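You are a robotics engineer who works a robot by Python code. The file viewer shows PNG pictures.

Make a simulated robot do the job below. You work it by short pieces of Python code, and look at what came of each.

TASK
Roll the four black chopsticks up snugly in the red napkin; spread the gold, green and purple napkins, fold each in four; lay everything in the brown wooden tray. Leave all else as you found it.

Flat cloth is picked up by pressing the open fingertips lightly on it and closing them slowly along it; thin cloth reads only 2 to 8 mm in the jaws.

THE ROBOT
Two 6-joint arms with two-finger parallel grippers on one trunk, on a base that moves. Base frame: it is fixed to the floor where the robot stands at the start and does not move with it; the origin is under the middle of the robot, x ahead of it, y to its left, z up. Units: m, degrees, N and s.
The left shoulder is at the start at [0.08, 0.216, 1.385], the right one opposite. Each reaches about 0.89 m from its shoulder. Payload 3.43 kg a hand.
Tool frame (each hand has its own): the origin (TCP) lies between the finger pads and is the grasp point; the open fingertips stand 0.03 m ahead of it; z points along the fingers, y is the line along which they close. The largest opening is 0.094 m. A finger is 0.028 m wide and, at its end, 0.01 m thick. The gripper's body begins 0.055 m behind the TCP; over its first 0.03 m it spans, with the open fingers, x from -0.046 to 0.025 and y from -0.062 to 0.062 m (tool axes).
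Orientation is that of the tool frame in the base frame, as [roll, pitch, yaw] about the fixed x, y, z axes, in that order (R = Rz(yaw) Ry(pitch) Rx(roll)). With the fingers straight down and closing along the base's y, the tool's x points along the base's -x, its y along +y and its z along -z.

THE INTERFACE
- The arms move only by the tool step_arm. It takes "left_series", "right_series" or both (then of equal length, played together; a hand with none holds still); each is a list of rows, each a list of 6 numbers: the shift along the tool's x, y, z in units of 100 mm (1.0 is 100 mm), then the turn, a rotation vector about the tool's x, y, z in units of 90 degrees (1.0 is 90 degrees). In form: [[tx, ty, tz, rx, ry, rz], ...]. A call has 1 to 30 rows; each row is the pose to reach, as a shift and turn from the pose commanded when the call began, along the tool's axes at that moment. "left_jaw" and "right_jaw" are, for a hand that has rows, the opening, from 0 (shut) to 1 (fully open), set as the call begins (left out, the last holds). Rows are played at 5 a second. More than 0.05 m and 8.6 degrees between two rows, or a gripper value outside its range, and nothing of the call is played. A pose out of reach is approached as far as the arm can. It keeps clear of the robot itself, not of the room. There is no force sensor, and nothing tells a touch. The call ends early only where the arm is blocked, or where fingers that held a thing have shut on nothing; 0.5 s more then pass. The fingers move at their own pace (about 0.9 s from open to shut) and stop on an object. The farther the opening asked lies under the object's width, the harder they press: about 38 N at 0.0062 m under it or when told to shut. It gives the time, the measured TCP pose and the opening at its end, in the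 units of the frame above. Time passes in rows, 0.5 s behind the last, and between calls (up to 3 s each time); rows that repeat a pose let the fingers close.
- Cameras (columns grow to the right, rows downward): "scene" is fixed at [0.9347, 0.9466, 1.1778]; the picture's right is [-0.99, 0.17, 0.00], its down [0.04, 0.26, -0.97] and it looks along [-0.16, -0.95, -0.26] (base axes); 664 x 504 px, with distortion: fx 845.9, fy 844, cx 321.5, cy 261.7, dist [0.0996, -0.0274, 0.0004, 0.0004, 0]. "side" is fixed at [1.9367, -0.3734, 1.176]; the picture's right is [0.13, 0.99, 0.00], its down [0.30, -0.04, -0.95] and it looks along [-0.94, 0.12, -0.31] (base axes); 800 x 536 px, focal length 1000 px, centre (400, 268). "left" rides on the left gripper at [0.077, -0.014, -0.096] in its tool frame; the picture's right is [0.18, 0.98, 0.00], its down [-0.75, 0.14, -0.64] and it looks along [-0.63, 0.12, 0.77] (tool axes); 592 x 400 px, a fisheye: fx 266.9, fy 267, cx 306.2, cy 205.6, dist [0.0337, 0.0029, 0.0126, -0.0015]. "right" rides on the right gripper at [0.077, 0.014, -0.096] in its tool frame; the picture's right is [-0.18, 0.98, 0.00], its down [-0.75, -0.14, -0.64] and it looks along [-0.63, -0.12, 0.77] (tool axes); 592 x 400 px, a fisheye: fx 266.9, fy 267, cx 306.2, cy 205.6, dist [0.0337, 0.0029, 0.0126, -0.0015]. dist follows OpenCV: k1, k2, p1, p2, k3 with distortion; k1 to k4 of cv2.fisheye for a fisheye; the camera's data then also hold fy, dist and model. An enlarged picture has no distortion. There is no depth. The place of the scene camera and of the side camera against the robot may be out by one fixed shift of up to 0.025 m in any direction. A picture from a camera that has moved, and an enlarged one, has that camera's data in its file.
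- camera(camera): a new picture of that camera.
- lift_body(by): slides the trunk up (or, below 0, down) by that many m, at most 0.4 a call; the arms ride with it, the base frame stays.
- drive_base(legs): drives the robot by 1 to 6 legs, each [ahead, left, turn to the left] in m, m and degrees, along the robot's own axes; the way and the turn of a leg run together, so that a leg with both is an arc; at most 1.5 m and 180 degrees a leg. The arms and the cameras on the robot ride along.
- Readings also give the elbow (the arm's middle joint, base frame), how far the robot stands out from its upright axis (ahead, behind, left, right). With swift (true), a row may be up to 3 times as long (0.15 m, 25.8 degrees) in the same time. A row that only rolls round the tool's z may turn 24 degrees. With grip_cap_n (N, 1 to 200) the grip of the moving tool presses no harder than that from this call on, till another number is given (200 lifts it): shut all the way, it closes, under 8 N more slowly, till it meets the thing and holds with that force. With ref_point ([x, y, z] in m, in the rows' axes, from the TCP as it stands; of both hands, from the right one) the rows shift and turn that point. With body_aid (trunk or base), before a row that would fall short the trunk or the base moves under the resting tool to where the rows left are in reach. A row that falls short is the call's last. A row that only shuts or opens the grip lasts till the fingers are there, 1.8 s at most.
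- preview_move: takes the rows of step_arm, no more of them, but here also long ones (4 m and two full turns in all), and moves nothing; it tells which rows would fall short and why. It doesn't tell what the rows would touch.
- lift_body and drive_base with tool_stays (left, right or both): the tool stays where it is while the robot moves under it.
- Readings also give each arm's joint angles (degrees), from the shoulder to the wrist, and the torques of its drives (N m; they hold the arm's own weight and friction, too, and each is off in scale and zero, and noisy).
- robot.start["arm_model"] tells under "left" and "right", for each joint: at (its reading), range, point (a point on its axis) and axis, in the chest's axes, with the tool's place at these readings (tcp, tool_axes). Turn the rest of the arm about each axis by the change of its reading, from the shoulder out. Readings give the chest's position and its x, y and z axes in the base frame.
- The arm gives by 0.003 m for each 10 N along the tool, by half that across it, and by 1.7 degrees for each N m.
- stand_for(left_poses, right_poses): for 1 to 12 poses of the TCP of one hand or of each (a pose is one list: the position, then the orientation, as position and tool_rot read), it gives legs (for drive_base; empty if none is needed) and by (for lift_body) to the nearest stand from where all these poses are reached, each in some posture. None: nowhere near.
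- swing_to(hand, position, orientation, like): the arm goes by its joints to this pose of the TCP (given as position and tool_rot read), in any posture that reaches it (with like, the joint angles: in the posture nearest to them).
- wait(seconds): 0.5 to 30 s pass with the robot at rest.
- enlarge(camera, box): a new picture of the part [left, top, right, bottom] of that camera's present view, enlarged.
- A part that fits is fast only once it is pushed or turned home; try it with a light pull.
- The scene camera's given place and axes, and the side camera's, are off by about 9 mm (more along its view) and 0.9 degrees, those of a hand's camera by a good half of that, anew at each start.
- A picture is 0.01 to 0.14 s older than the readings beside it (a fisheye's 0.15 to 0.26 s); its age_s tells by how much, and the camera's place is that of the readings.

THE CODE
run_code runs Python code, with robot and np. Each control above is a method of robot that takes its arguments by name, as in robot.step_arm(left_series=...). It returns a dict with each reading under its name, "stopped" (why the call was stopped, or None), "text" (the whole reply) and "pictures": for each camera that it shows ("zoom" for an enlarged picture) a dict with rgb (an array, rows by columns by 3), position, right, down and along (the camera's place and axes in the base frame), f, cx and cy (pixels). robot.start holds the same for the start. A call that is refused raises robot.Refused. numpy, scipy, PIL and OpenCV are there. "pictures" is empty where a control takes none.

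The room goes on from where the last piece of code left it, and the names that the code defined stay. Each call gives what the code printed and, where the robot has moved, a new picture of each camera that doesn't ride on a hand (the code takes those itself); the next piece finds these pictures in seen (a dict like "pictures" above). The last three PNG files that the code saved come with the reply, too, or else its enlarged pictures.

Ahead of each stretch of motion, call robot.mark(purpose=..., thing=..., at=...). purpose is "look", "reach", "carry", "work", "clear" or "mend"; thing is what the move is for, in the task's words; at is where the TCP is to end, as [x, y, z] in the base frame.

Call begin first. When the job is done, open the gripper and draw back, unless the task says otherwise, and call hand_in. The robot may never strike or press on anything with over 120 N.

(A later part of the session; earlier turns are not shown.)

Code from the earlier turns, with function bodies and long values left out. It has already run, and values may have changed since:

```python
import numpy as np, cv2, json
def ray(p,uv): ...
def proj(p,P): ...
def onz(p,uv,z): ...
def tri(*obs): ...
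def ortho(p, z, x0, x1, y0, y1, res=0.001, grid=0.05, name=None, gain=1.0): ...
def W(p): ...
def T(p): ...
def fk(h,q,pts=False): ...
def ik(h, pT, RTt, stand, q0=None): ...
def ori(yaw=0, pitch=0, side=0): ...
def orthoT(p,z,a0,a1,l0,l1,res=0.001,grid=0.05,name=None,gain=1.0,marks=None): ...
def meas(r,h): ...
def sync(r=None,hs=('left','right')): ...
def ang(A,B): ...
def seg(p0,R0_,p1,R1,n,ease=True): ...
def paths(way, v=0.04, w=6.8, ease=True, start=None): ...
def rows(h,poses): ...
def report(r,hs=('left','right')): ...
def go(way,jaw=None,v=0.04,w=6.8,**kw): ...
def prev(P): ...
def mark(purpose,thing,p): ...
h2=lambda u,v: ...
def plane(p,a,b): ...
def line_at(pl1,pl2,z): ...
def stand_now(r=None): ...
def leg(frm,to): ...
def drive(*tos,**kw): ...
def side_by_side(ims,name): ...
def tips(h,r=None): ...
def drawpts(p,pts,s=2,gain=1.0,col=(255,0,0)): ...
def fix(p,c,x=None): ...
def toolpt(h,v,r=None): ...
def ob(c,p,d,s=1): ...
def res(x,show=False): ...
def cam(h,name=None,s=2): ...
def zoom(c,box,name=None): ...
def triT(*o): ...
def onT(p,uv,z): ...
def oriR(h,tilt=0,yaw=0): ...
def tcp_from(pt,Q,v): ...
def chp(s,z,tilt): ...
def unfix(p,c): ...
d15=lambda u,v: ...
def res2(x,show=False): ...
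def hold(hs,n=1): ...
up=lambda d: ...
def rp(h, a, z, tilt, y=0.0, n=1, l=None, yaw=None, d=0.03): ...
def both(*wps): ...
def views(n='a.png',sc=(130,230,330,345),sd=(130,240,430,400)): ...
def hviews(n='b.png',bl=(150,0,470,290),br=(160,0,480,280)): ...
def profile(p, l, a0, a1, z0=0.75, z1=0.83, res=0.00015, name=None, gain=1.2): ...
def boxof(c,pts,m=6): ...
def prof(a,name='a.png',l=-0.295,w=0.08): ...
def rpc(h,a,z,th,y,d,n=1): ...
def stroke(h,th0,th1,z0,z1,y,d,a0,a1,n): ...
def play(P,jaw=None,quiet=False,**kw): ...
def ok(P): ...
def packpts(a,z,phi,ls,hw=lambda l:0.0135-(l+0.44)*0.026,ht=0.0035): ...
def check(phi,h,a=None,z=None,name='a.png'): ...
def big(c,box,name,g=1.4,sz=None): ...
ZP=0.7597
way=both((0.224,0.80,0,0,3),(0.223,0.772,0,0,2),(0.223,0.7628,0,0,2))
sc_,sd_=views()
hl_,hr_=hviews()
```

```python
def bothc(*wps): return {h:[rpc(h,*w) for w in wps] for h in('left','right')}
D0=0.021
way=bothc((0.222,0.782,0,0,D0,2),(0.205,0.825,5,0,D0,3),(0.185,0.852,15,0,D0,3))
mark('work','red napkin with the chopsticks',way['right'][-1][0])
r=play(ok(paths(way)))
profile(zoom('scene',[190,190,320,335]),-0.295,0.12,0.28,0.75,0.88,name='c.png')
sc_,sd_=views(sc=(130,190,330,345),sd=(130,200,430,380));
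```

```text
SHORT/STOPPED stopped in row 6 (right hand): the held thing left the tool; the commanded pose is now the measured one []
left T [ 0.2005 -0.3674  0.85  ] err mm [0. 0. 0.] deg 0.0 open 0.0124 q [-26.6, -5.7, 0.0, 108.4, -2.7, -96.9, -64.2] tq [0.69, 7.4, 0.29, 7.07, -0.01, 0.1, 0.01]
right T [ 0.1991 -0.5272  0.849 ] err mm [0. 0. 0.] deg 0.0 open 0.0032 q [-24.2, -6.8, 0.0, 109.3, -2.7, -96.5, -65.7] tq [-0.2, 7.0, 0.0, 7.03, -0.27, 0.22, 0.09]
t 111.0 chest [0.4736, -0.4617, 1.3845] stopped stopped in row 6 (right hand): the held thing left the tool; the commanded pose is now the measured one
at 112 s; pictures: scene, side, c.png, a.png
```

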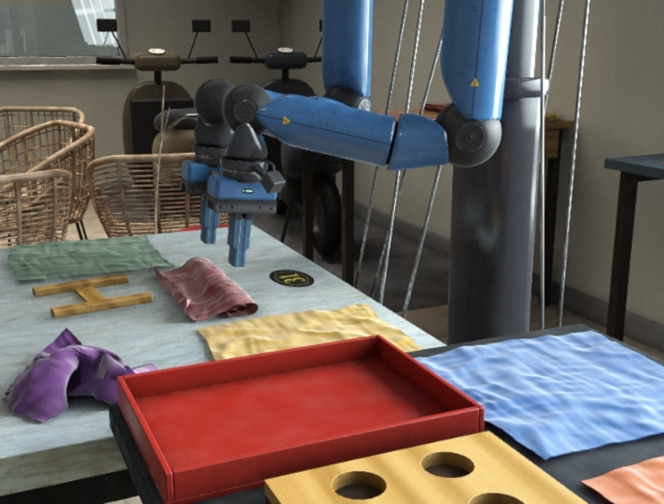

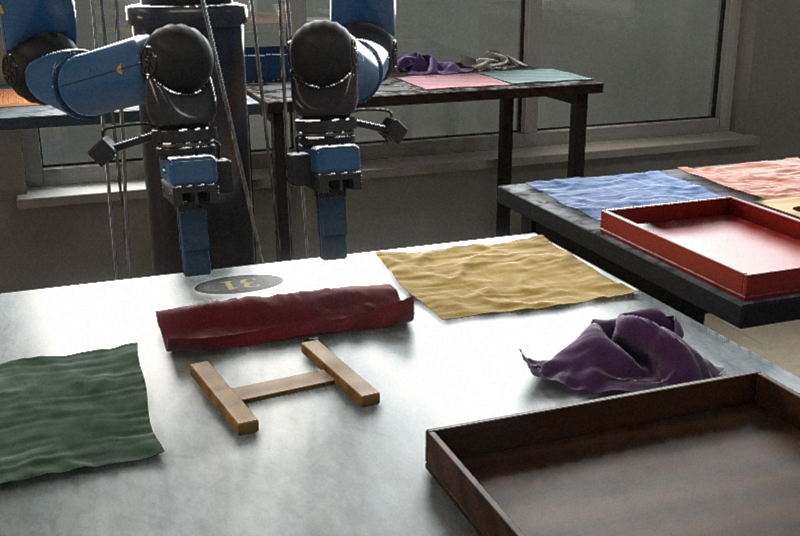

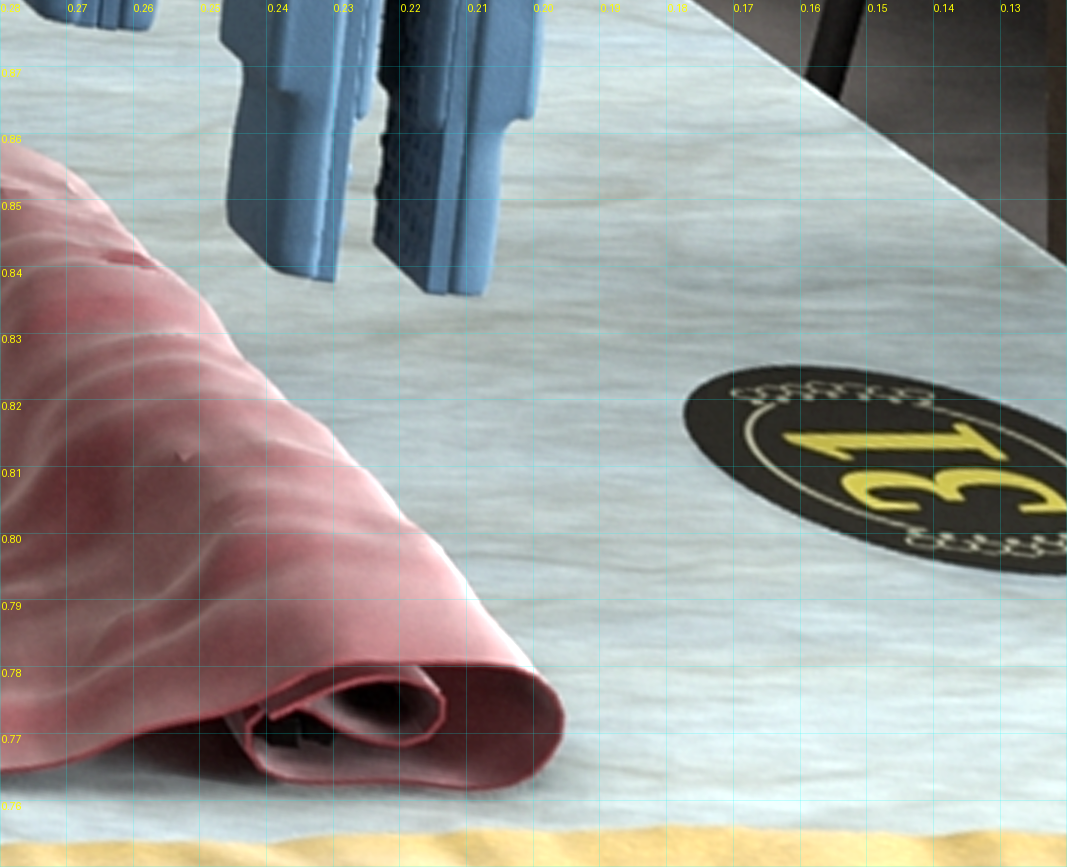

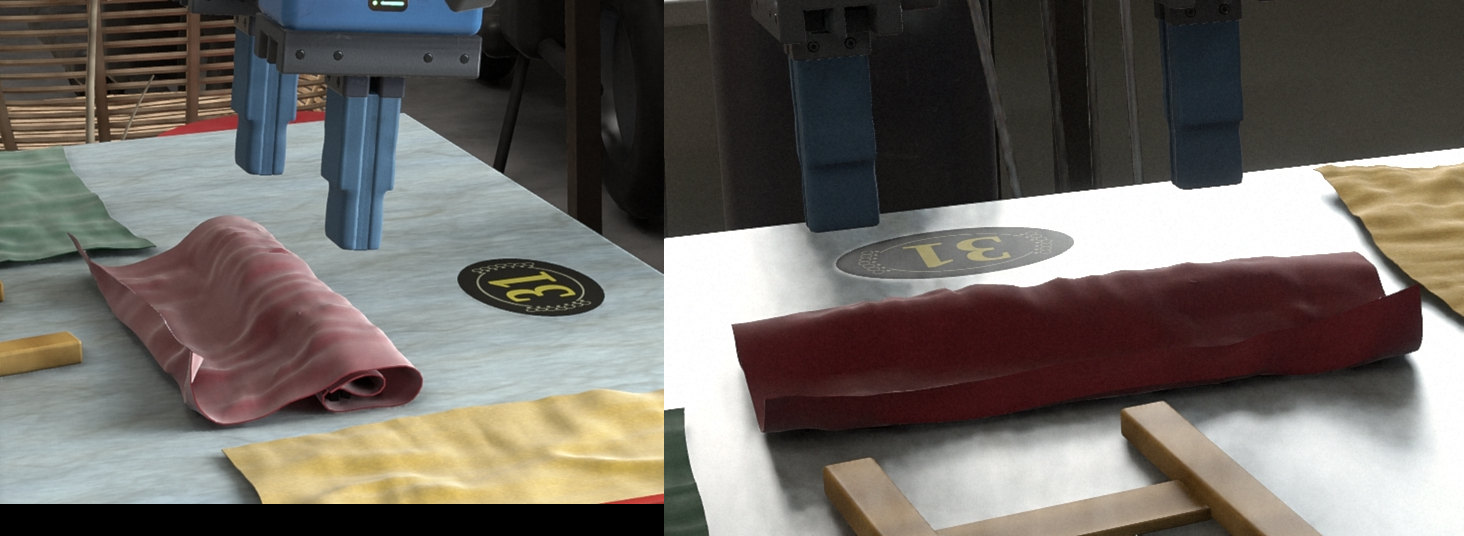

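```python
LH={'left':-0.364,'right':-0.507}
way=both((0.262,0.80,0,0,3),(0.272,0.770,0,0,2),(0.272,ZP,0,0,2),(0.310,ZP,0,0,7))
mark('mend','red napkin',way['right'][-1][0])
r=play(ok(paths(way)),{'left':0.004,'right':0.004},grip_cap_n=15)
prof(0.245,'c.png')
sc_,sd_=views(); hl_,hr_=hviews();
```

```text
left T [ 0.3111 -0.3644  0.7916] err mm [-0.2 -0.4  1.9] deg 0.3 open 0.0036 q [-18.6, 14.3, 0.0, 74.1, -0.2, -88.3, -71.9] tq [1.03, 12.39, 0.23, 5.35, -0.14, 0.24, -0.03]
right T [ 0.308  -0.5073  0.7908] err mm [-0.8 -0.3  1.1] deg 0.2 open 0.004 q [-19.5, 14.5, 0.0, 73.7, 0.1, -88.0, -69.9] tq [0.68, 12.4, 0.06, 6.14, -0.27, 0.22, 0.03]
t 115.2 chest [0.4721, -0.4619, 1.3846] stopped None
at 115 s; pictures: scene, side, c.png, a.png, b.png
```

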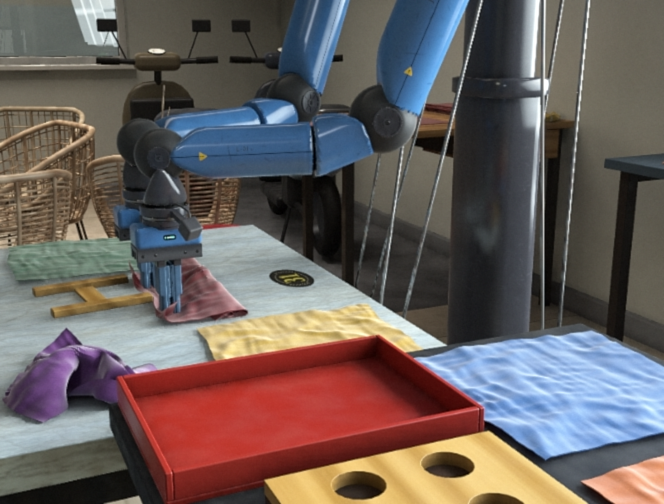

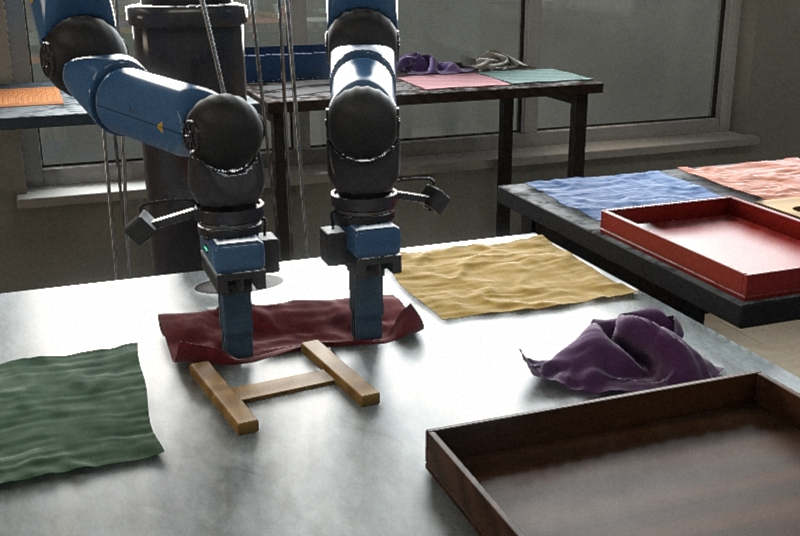

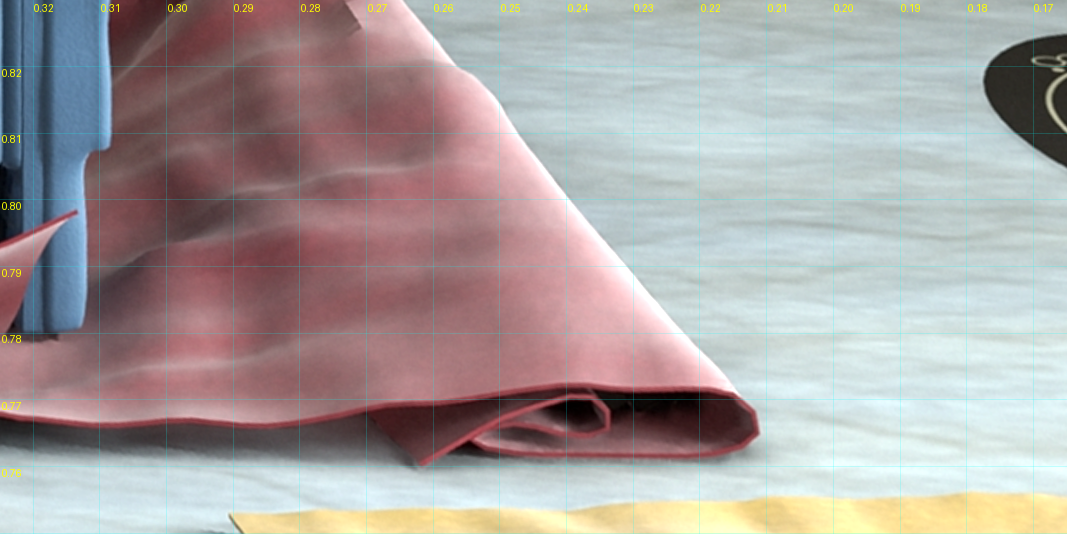

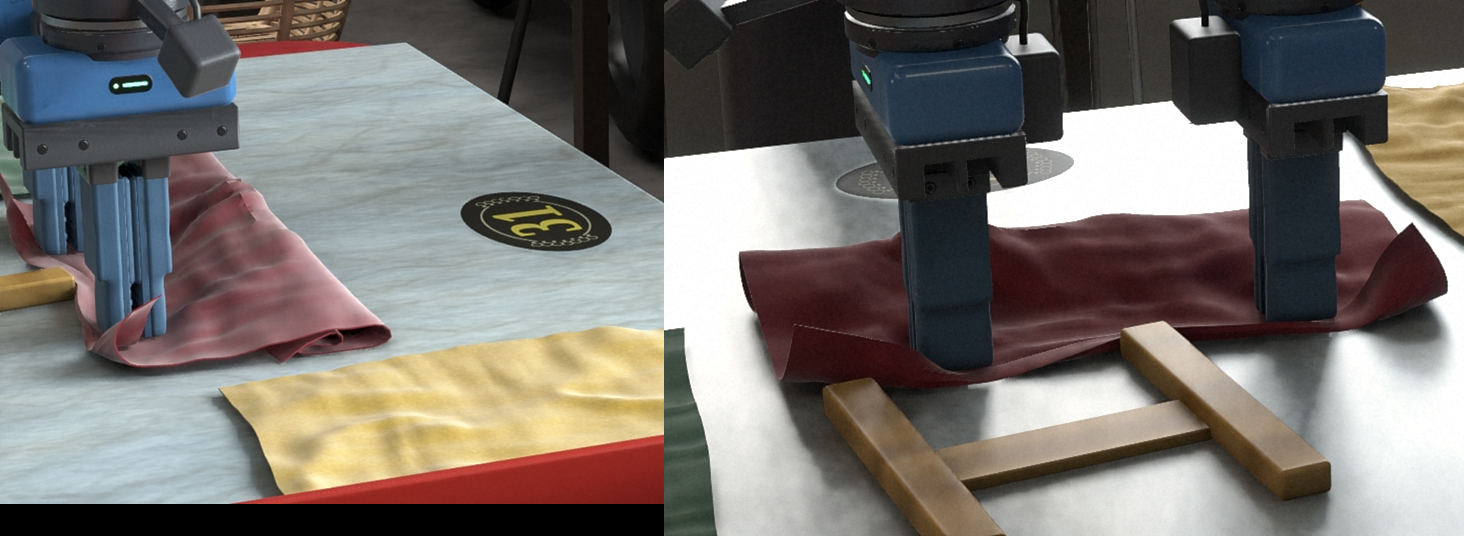

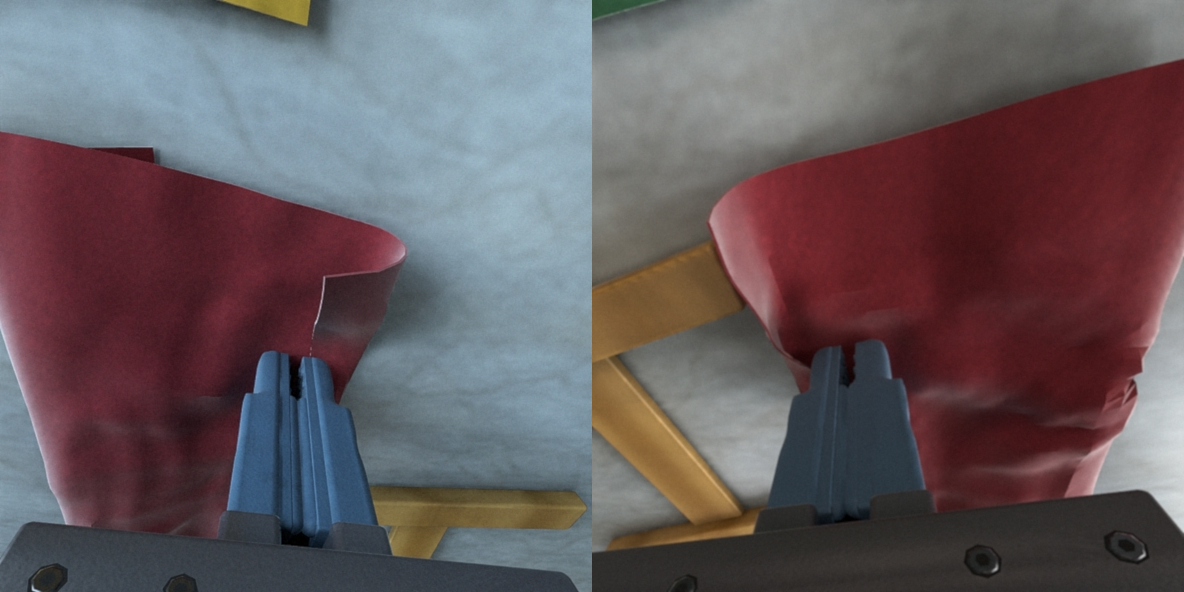

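```python
way={'left':[rp('left',0.308,0.775,0,0,1,l=-0.364),rp('left',0.295,0.806,0,0,2,l=-0.355),rp('left',0.24,0.812,0,0,3,l=-0.302)],
     'right':[rp('right',0.308,0.775,0,0,1,l=-0.507),rp('right',0.295,0.806,0,0,2,l=-0.515),rp('right',0.24,0.812,0,0,3,l=-0.565)]}
mark('reach','red napkin with the chopsticks',way['right'][-1][0])
r=play(ok(paths({h:way[h][:1] for h in way})),quiet=True)
r=play(ok(paths({h:way[h][1:] for h in way})),{'left':0.066,'right':0.066})
sc_,sd_=views(); hl_,hr_=hviews(bl=(170,60,450,300),br=(170,50,450,290));
```

```text
left T [ 0.2423 -0.3021  0.8422] err mm [-0.1 -0.1  0.2] deg 0.2 open 0.0656 q [-12.7, 0.2, 0.0, 101.0, -0.2, -101.1, -77.8] tq [0.16, 9.7, 0.28, 6.71, -0.11, -0.11, 0.04]
right T [ 0.238  -0.5653  0.8421] err mm [ 0.2 -0.3  0.1] deg 0.3 open 0.0656 q [-14.5, 0.2, 0.0, 101.0, 0.2, -100.9, -75.0] tq [-0.23, 9.27, -0.01, 6.76, -0.2, -0.1, 0.1]
t 117.5 chest [0.474, -0.4615, 1.3845] stopped None
at 118 s; pictures: scene, side, a.png, b.png
```

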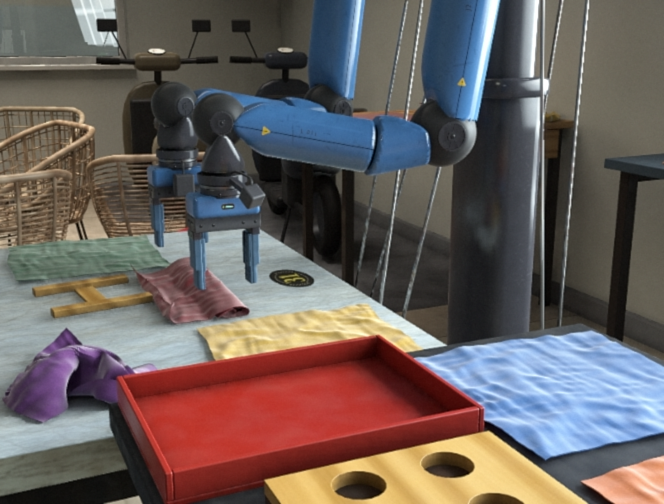

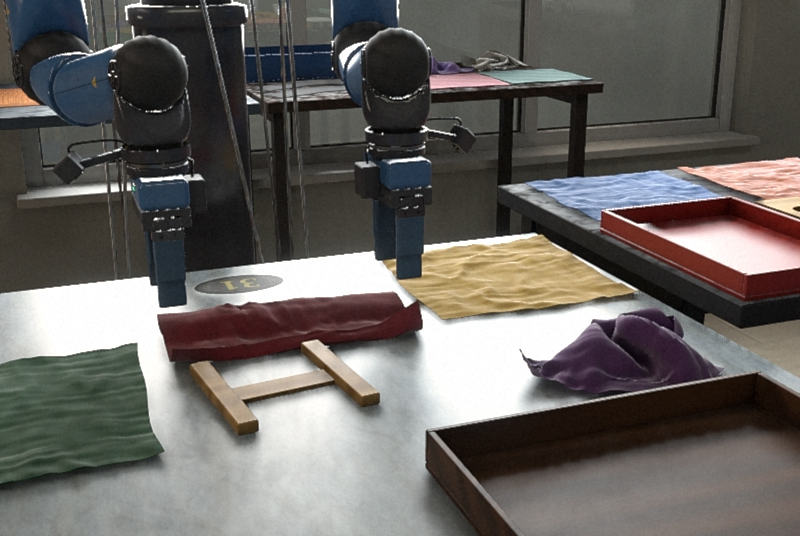

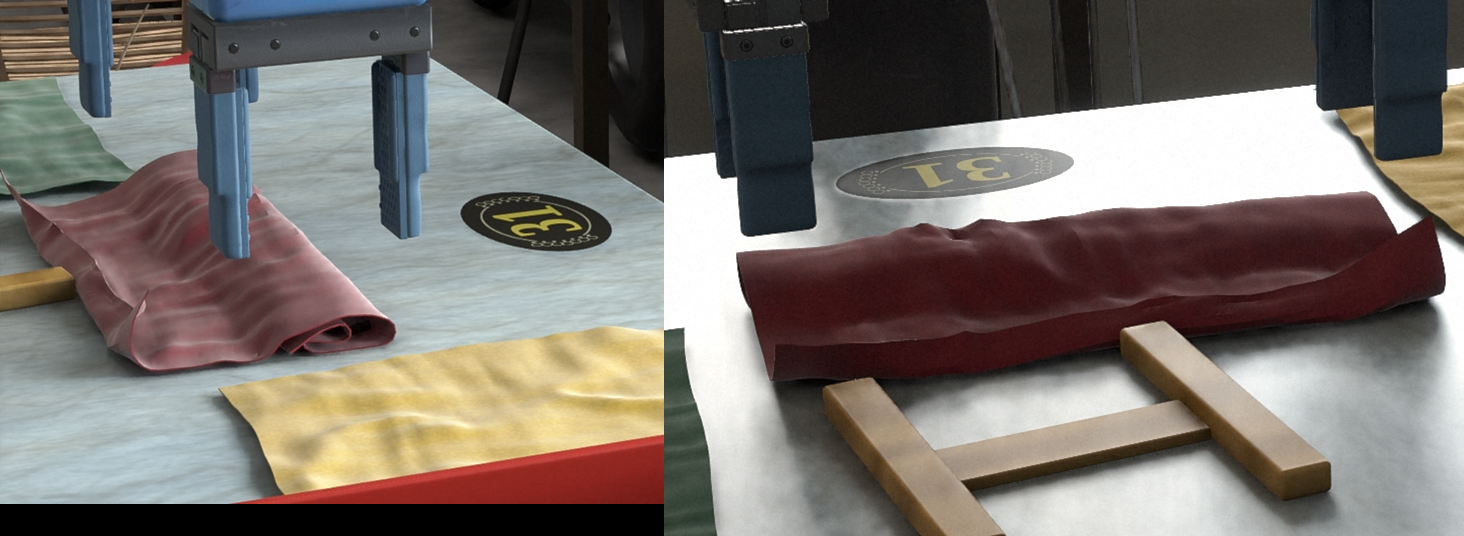

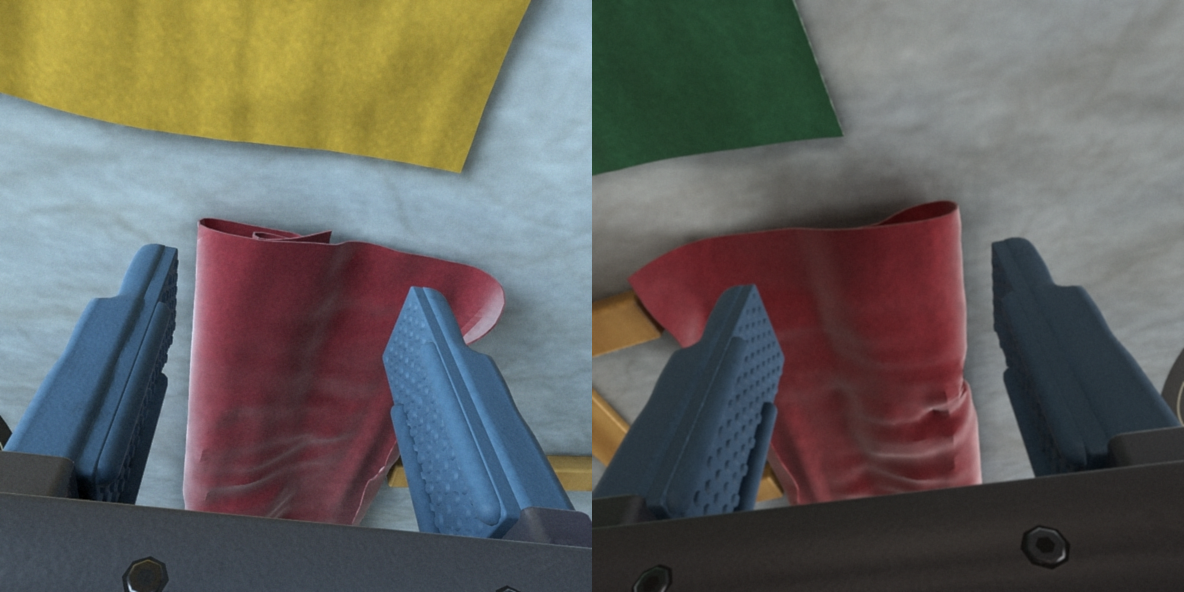

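```python
print('L front',onT(hl_,[(199,222)],0.768),'hem',onT(hl_,[(331,232)],0.761),'top',onT(hl_,[(260,238),(300,242)],0.774),'bottom',onT(hl_,[(250,226),(300,233)],0.761))
print('R front',onT(hr_,[(366,205)],0.769),'top',onT(hr_,[(300,225),(250,228),(208,229)],0.780),'bottom',onT(hr_,[(340,203),(315,210),(290,222)],0.761),'tail',onT(hr_,[(130,236)],0.763))
prof(0.24,'a.png')
big('side',[145,290,235,375],'b.png',2.0); big('right',[240,110,380,200],'c.png',1.8);
```

```text
L front [[ 0.2091 -0.2986  0.768 ]] hem [[ 0.2589 -0.2978  0.761 ]] top [[ 0.2316 -0.2985  0.774 ]
 [ 0.2462 -0.2978  0.774 ]] bottom [[ 0.2276 -0.3003  0.761 ]
 [ 0.2471 -0.3001  0.761 ]]
R front [[ 0.2078 -0.574   0.769 ]] top [[ 0.2312 -0.576   0.78  ]
 [ 0.2479 -0.5784  0.78  ]
 [ 0.2619 -0.5809  0.78  ]] bottom [[ 0.2163 -0.5736  0.761 ]
 [ 0.2257 -0.573   0.761 ]
 [ 0.2357 -0.5704  0.761 ]] tail [[ 0.2963 -0.5781  0.763 ]]
at 118 s; pictures: a.png, b.png, c.png
```

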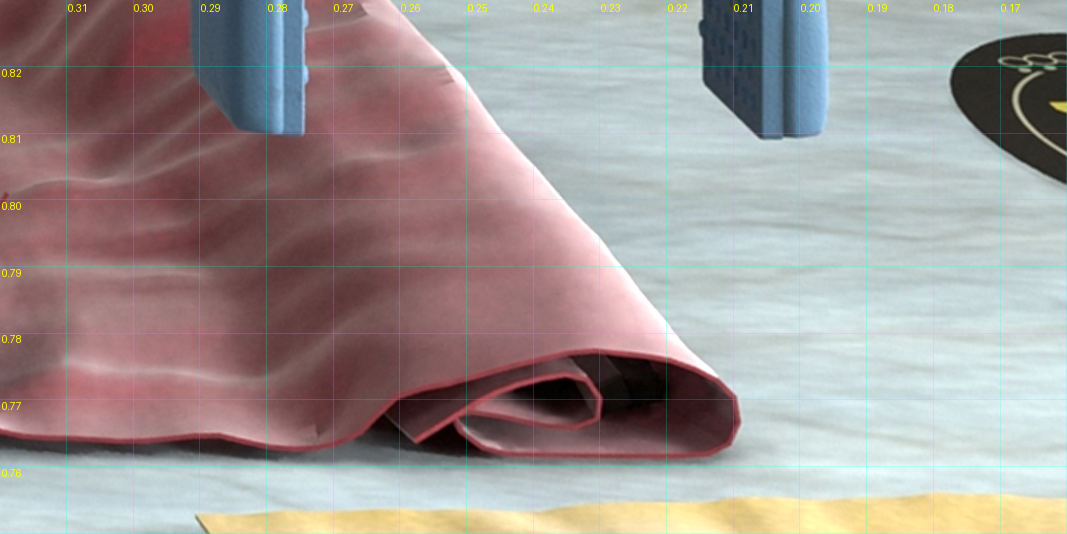

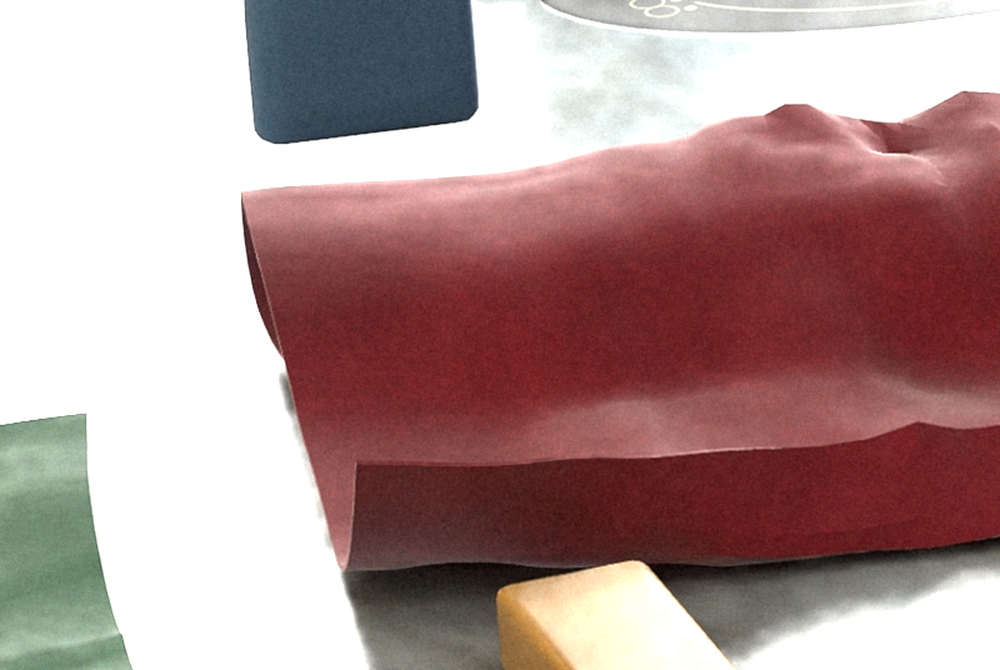

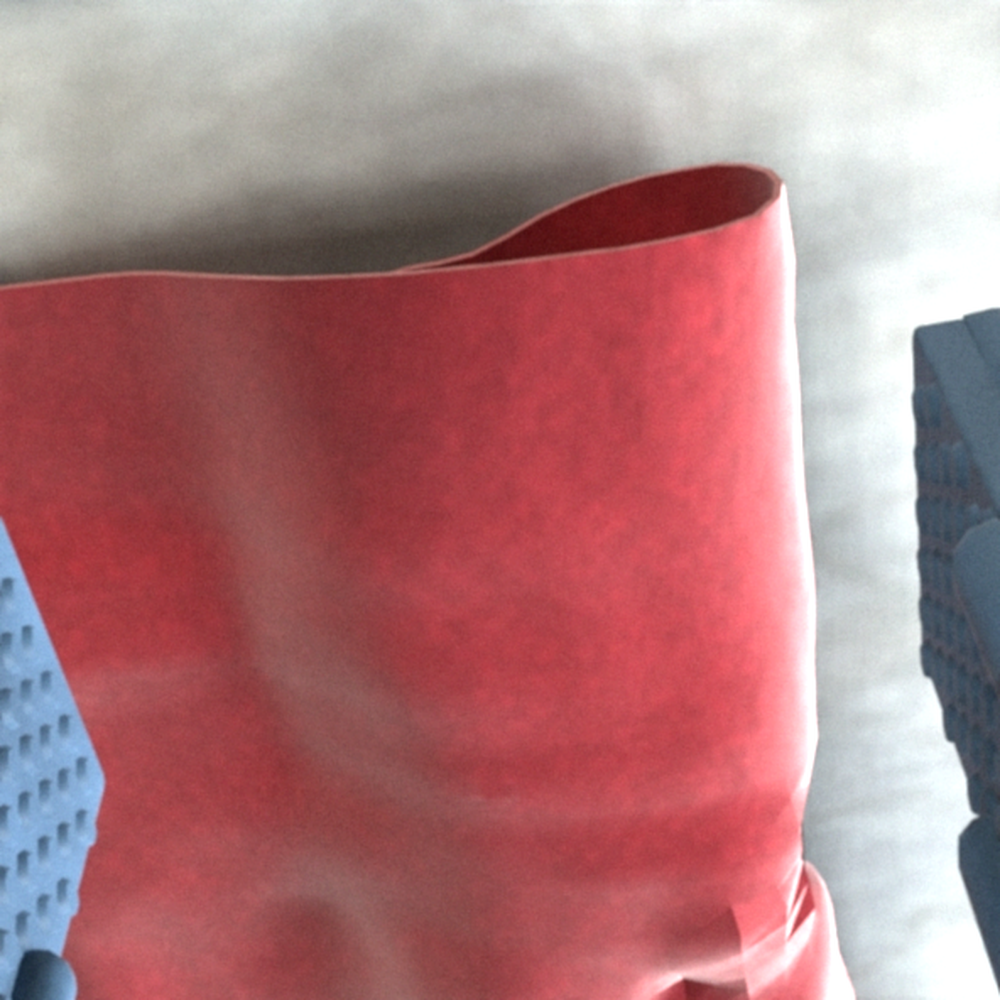

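```python
LH={'left':-0.302,'right':-0.566}; YAW=-0.2
way=both((0.2345,0.775,0,0,2),(0.2345,0.7610,0,0,2))
r=play(ok(paths(way)))
n=19
P={h:[rp(h,0.2345+0.028*np.clip((i-0.5)/(n-1.5),0,1),0.7610,0)[:2] for i in range(1,n+1)] for h in('left','right')}
mark('work','red napkin with the chopsticks',P['right'][-1][0])
r=play(P,{'left':0.0,'right':0.0},grip_cap_n=7.5)
sc_,sd_=views(); hl_,hr_=hviews(bl=(170,60,450,300),br=(170,50,450,290));
```

```text
left T [ 0.2346 -0.3018  0.7915] err mm [-0.4  0.2  0.5] deg 0.3 open 0.0656 q [-13.0, -1.0, 0.0, 93.1, -0.2, -92.0, -77.0] tq [0.62, 9.54, 0.2, 6.34, -0.06, 0.04, 0.02]
right T [ 0.2337 -0.566   0.7913] err mm [-0.4  0.   0.3] deg 0.4 open 0.0656 q [-14.5, -0.3, 0.0, 92.4, 0.1, -91.9, -75.5] tq [0.17, 8.01, 0.06, 7.4, -0.13, -0.02, 0.08]
t 118.8 chest [0.4732, -0.4616, 1.3845] stopped None
left T [ 0.2626 -0.3015  0.7919] err mm [-0.4  0.5  0.9] deg 0.3 open 0.006 q [-11.8, 3.6, 0.0, 88.0, 0.0, -91.7, -78.2] tq [0.58, 10.49, 0.31, 6.49, 0.03, 0.11, -0.02]
right T [ 0.2616 -0.5658  0.7912] err mm [-0.5  0.2  0.2] deg 0.2 open 0.0064 q [-13.6, 4.1, 0.0, 87.3, -0.1, -91.2, -76.8] tq [-0.2, 10.21, 0.18, 6.55, -0.04, 0.12, 0.08]
t 127.1 chest [0.473, -0.4617, 1.3845] stopped None
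at 128 s; pictures: scene, side, a.png, b.png
```

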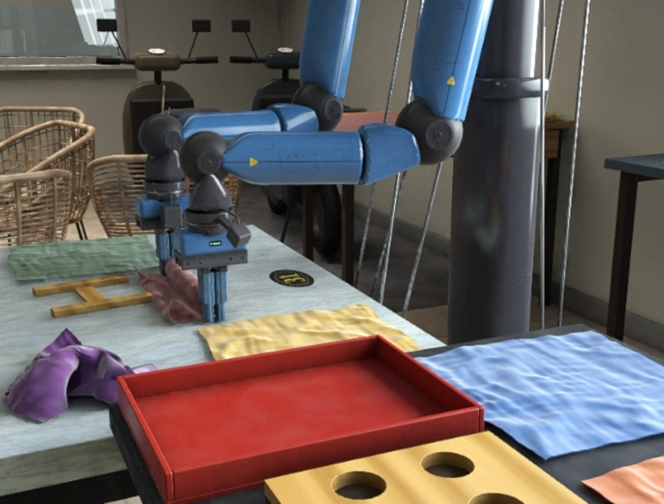

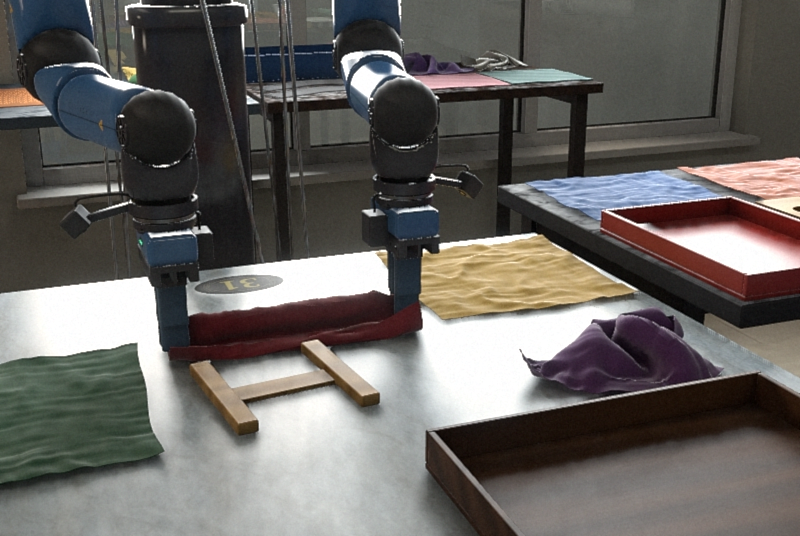

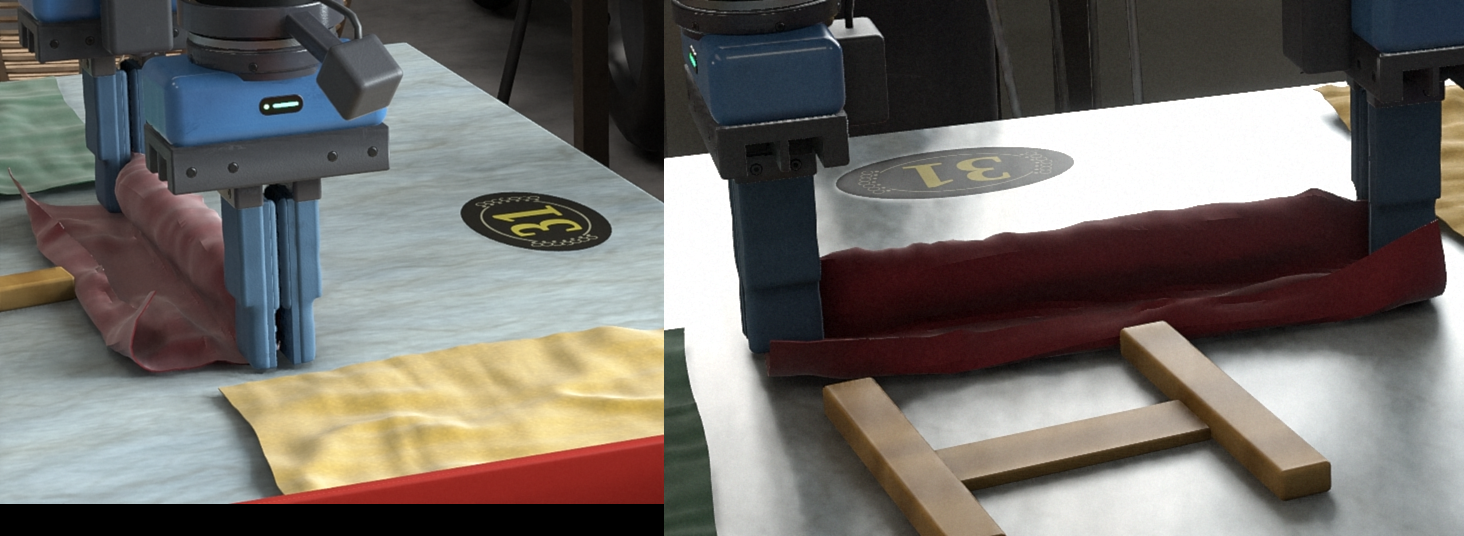

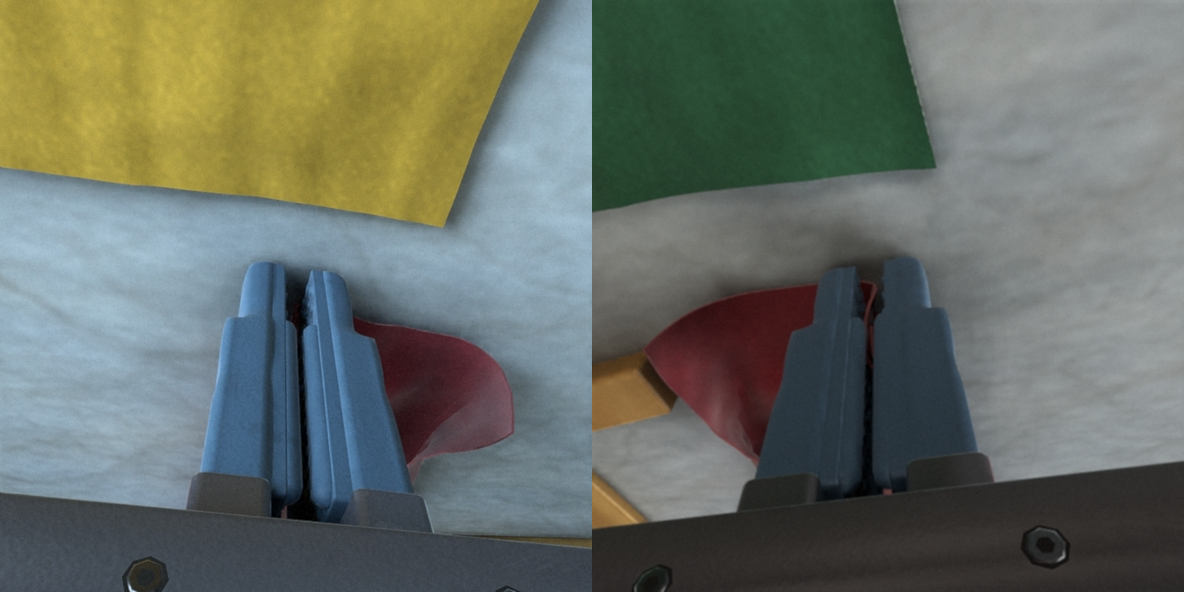

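```python
D0=0.018
way=bothc((0.2625,0.775,0,0,D0,3),(0.255,0.795,0,0,D0,3),(0.235,0.825,5,0,D0,3),(0.212,0.853,15,0,D0,3))
mark('work','red napkin with the chopsticks',way['right'][-1][0])
r=play(ok(paths(way)),grip_cap_n=18)
big('scene',[170,190,300,335],'c.png',1.1)
sc_,sd_=views(sc=(130,190,330,345),sd=(130,200,430,380));
```

```text
left T [ 0.2084 -0.302   0.8705] err mm [ 0.6 -0.   0.1] deg 0.1 open 0.0056 q [-16.7, -12.6, 0.0, 117.5, -4.4, -90.6, -73.5] tq [0.88, 5.14, 0.32, 6.37, 0.1, -0.07, -0.05]
right T [ 0.2067 -0.5662  0.8703] err mm [-0.2 -0.2 -0.1] deg 0.2 open 0.0064 q [-18.6, -11.9, 0.0, 117.0, -4.6, -90.9, -72.5] tq [-0.12, 6.33, -0.05, 7.75, -0.32, 0.65, 0.1]
t 131.4 chest [0.4738, -0.4615, 1.3845] stopped None
at 132 s; pictures: scene, side, c.png, a.png
```

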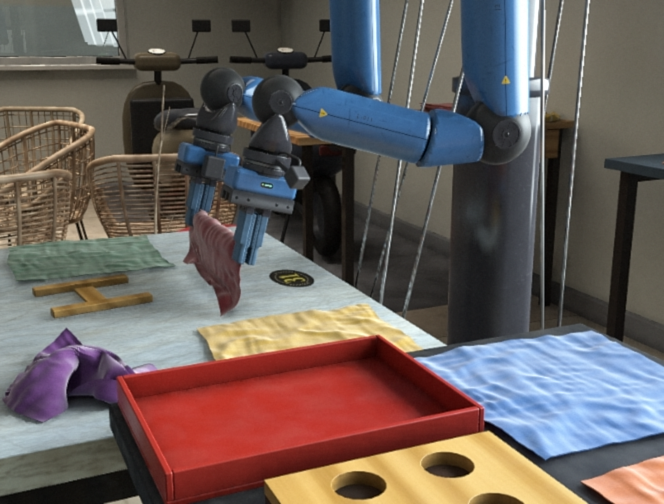

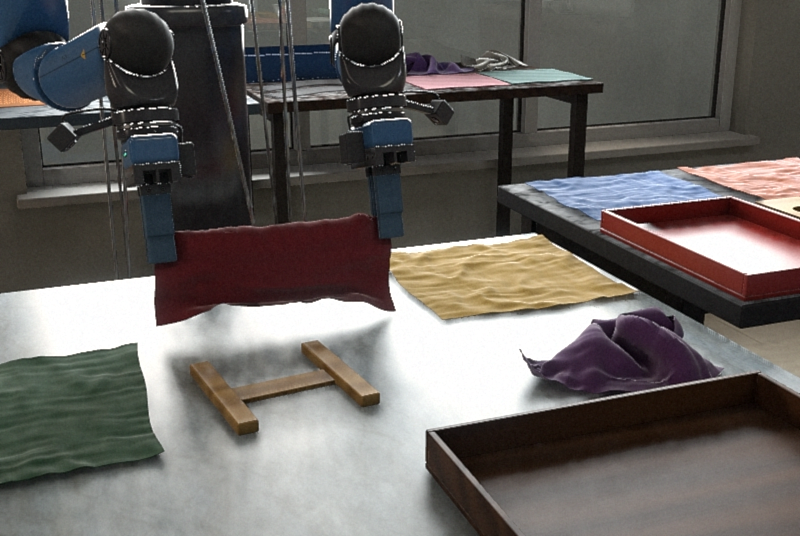

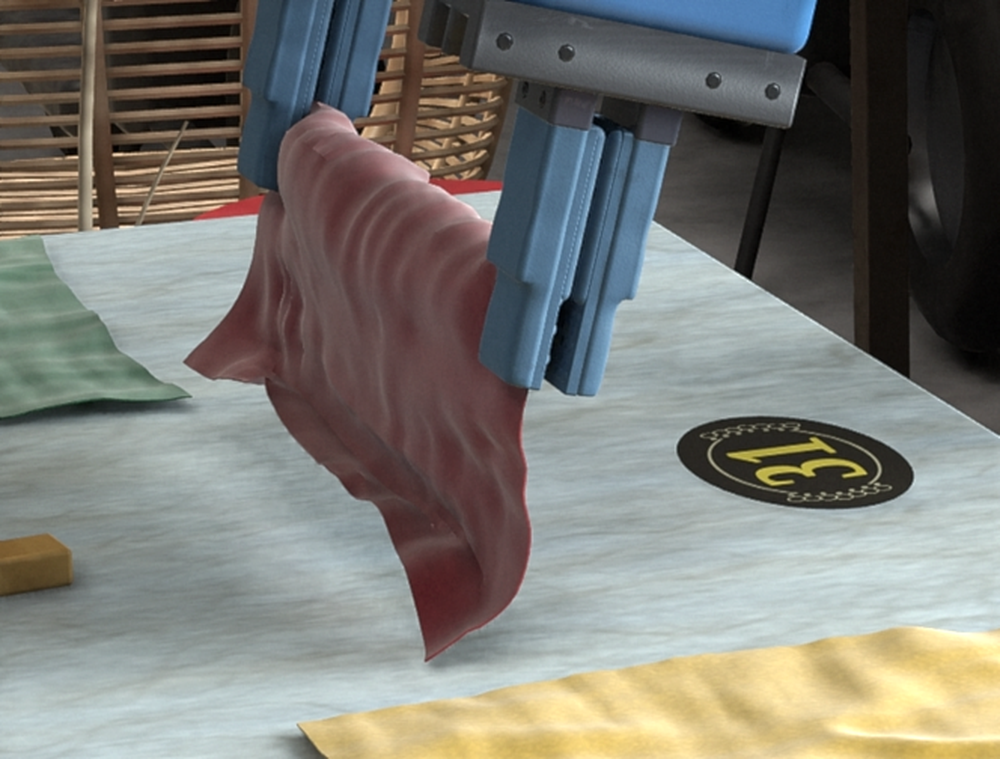

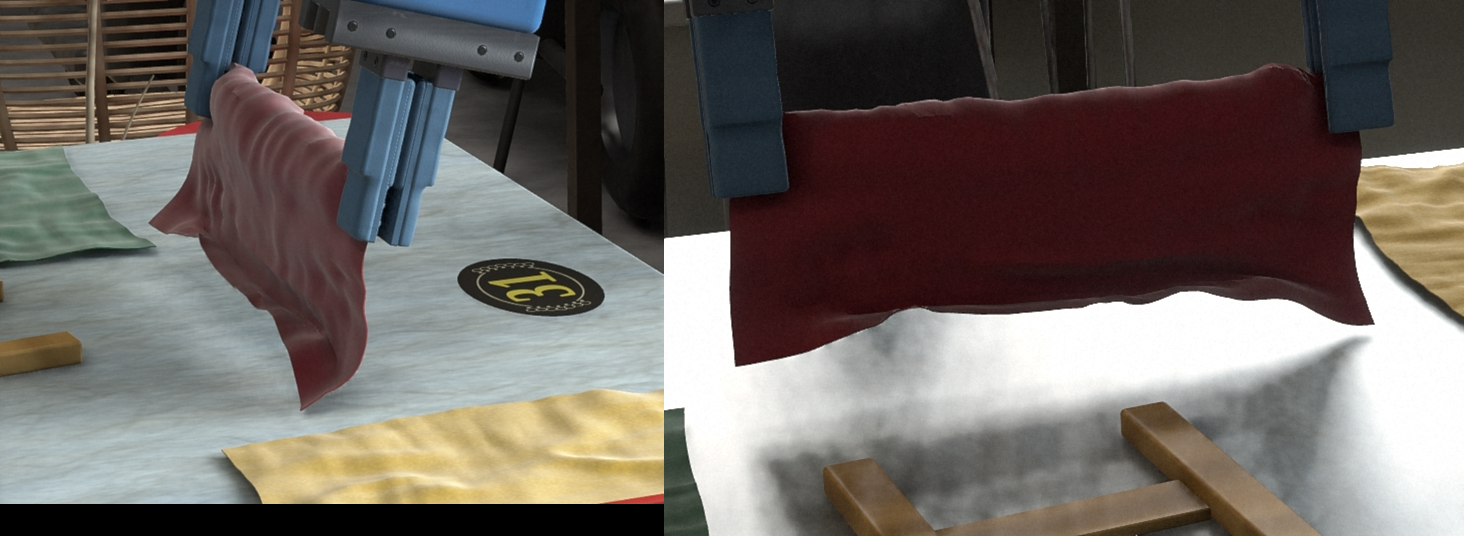

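```python
way=bothc((0.165,0.850,20,0,D0,3),(0.180,0.836,26,0,D0,2),(0.208,0.818,38,0,D0,3),(0.232,0.800,50,0,D0,3),(0.252,0.788,61,0,D0,3))
mark('work','red napkin with the chopsticks',way['right'][-1][0])
r=play(ok(paths(way)))
big('scene',[170,220,330,340],'c.png',1.1)
sc_,sd_=views(); hl_,hr_=hviews(bl=(100,40,450,300),br=(170,30,520,290));
```

```text
left T [ 0.2362 -0.3012  0.7967] err mm [-0.5  0.7 -0. ] deg 0.3 open 0.0044 q [-25.3, -22.8, 0.0, 93.6, -61.7, -25.2, -17.7] tq [0.08, 2.43, 0.39, 7.13, -0.32, 0.62, -0.04]
right T [ 0.2358 -0.5659  0.798 ] err mm [-0.   0.   1.3] deg 0.3 open 0.0064 q [-28.2, -21.9, 0.0, 93.0, -63.8, -27.3, -14.8] tq [0.5, 1.18, -0.06, 7.8, -0.52, 0.6, 0.02]
t 137.0 chest [0.4731, -0.4615, 1.3845] stopped None
at 139 s; pictures: scene, side, c.png, a.png, b.png
```

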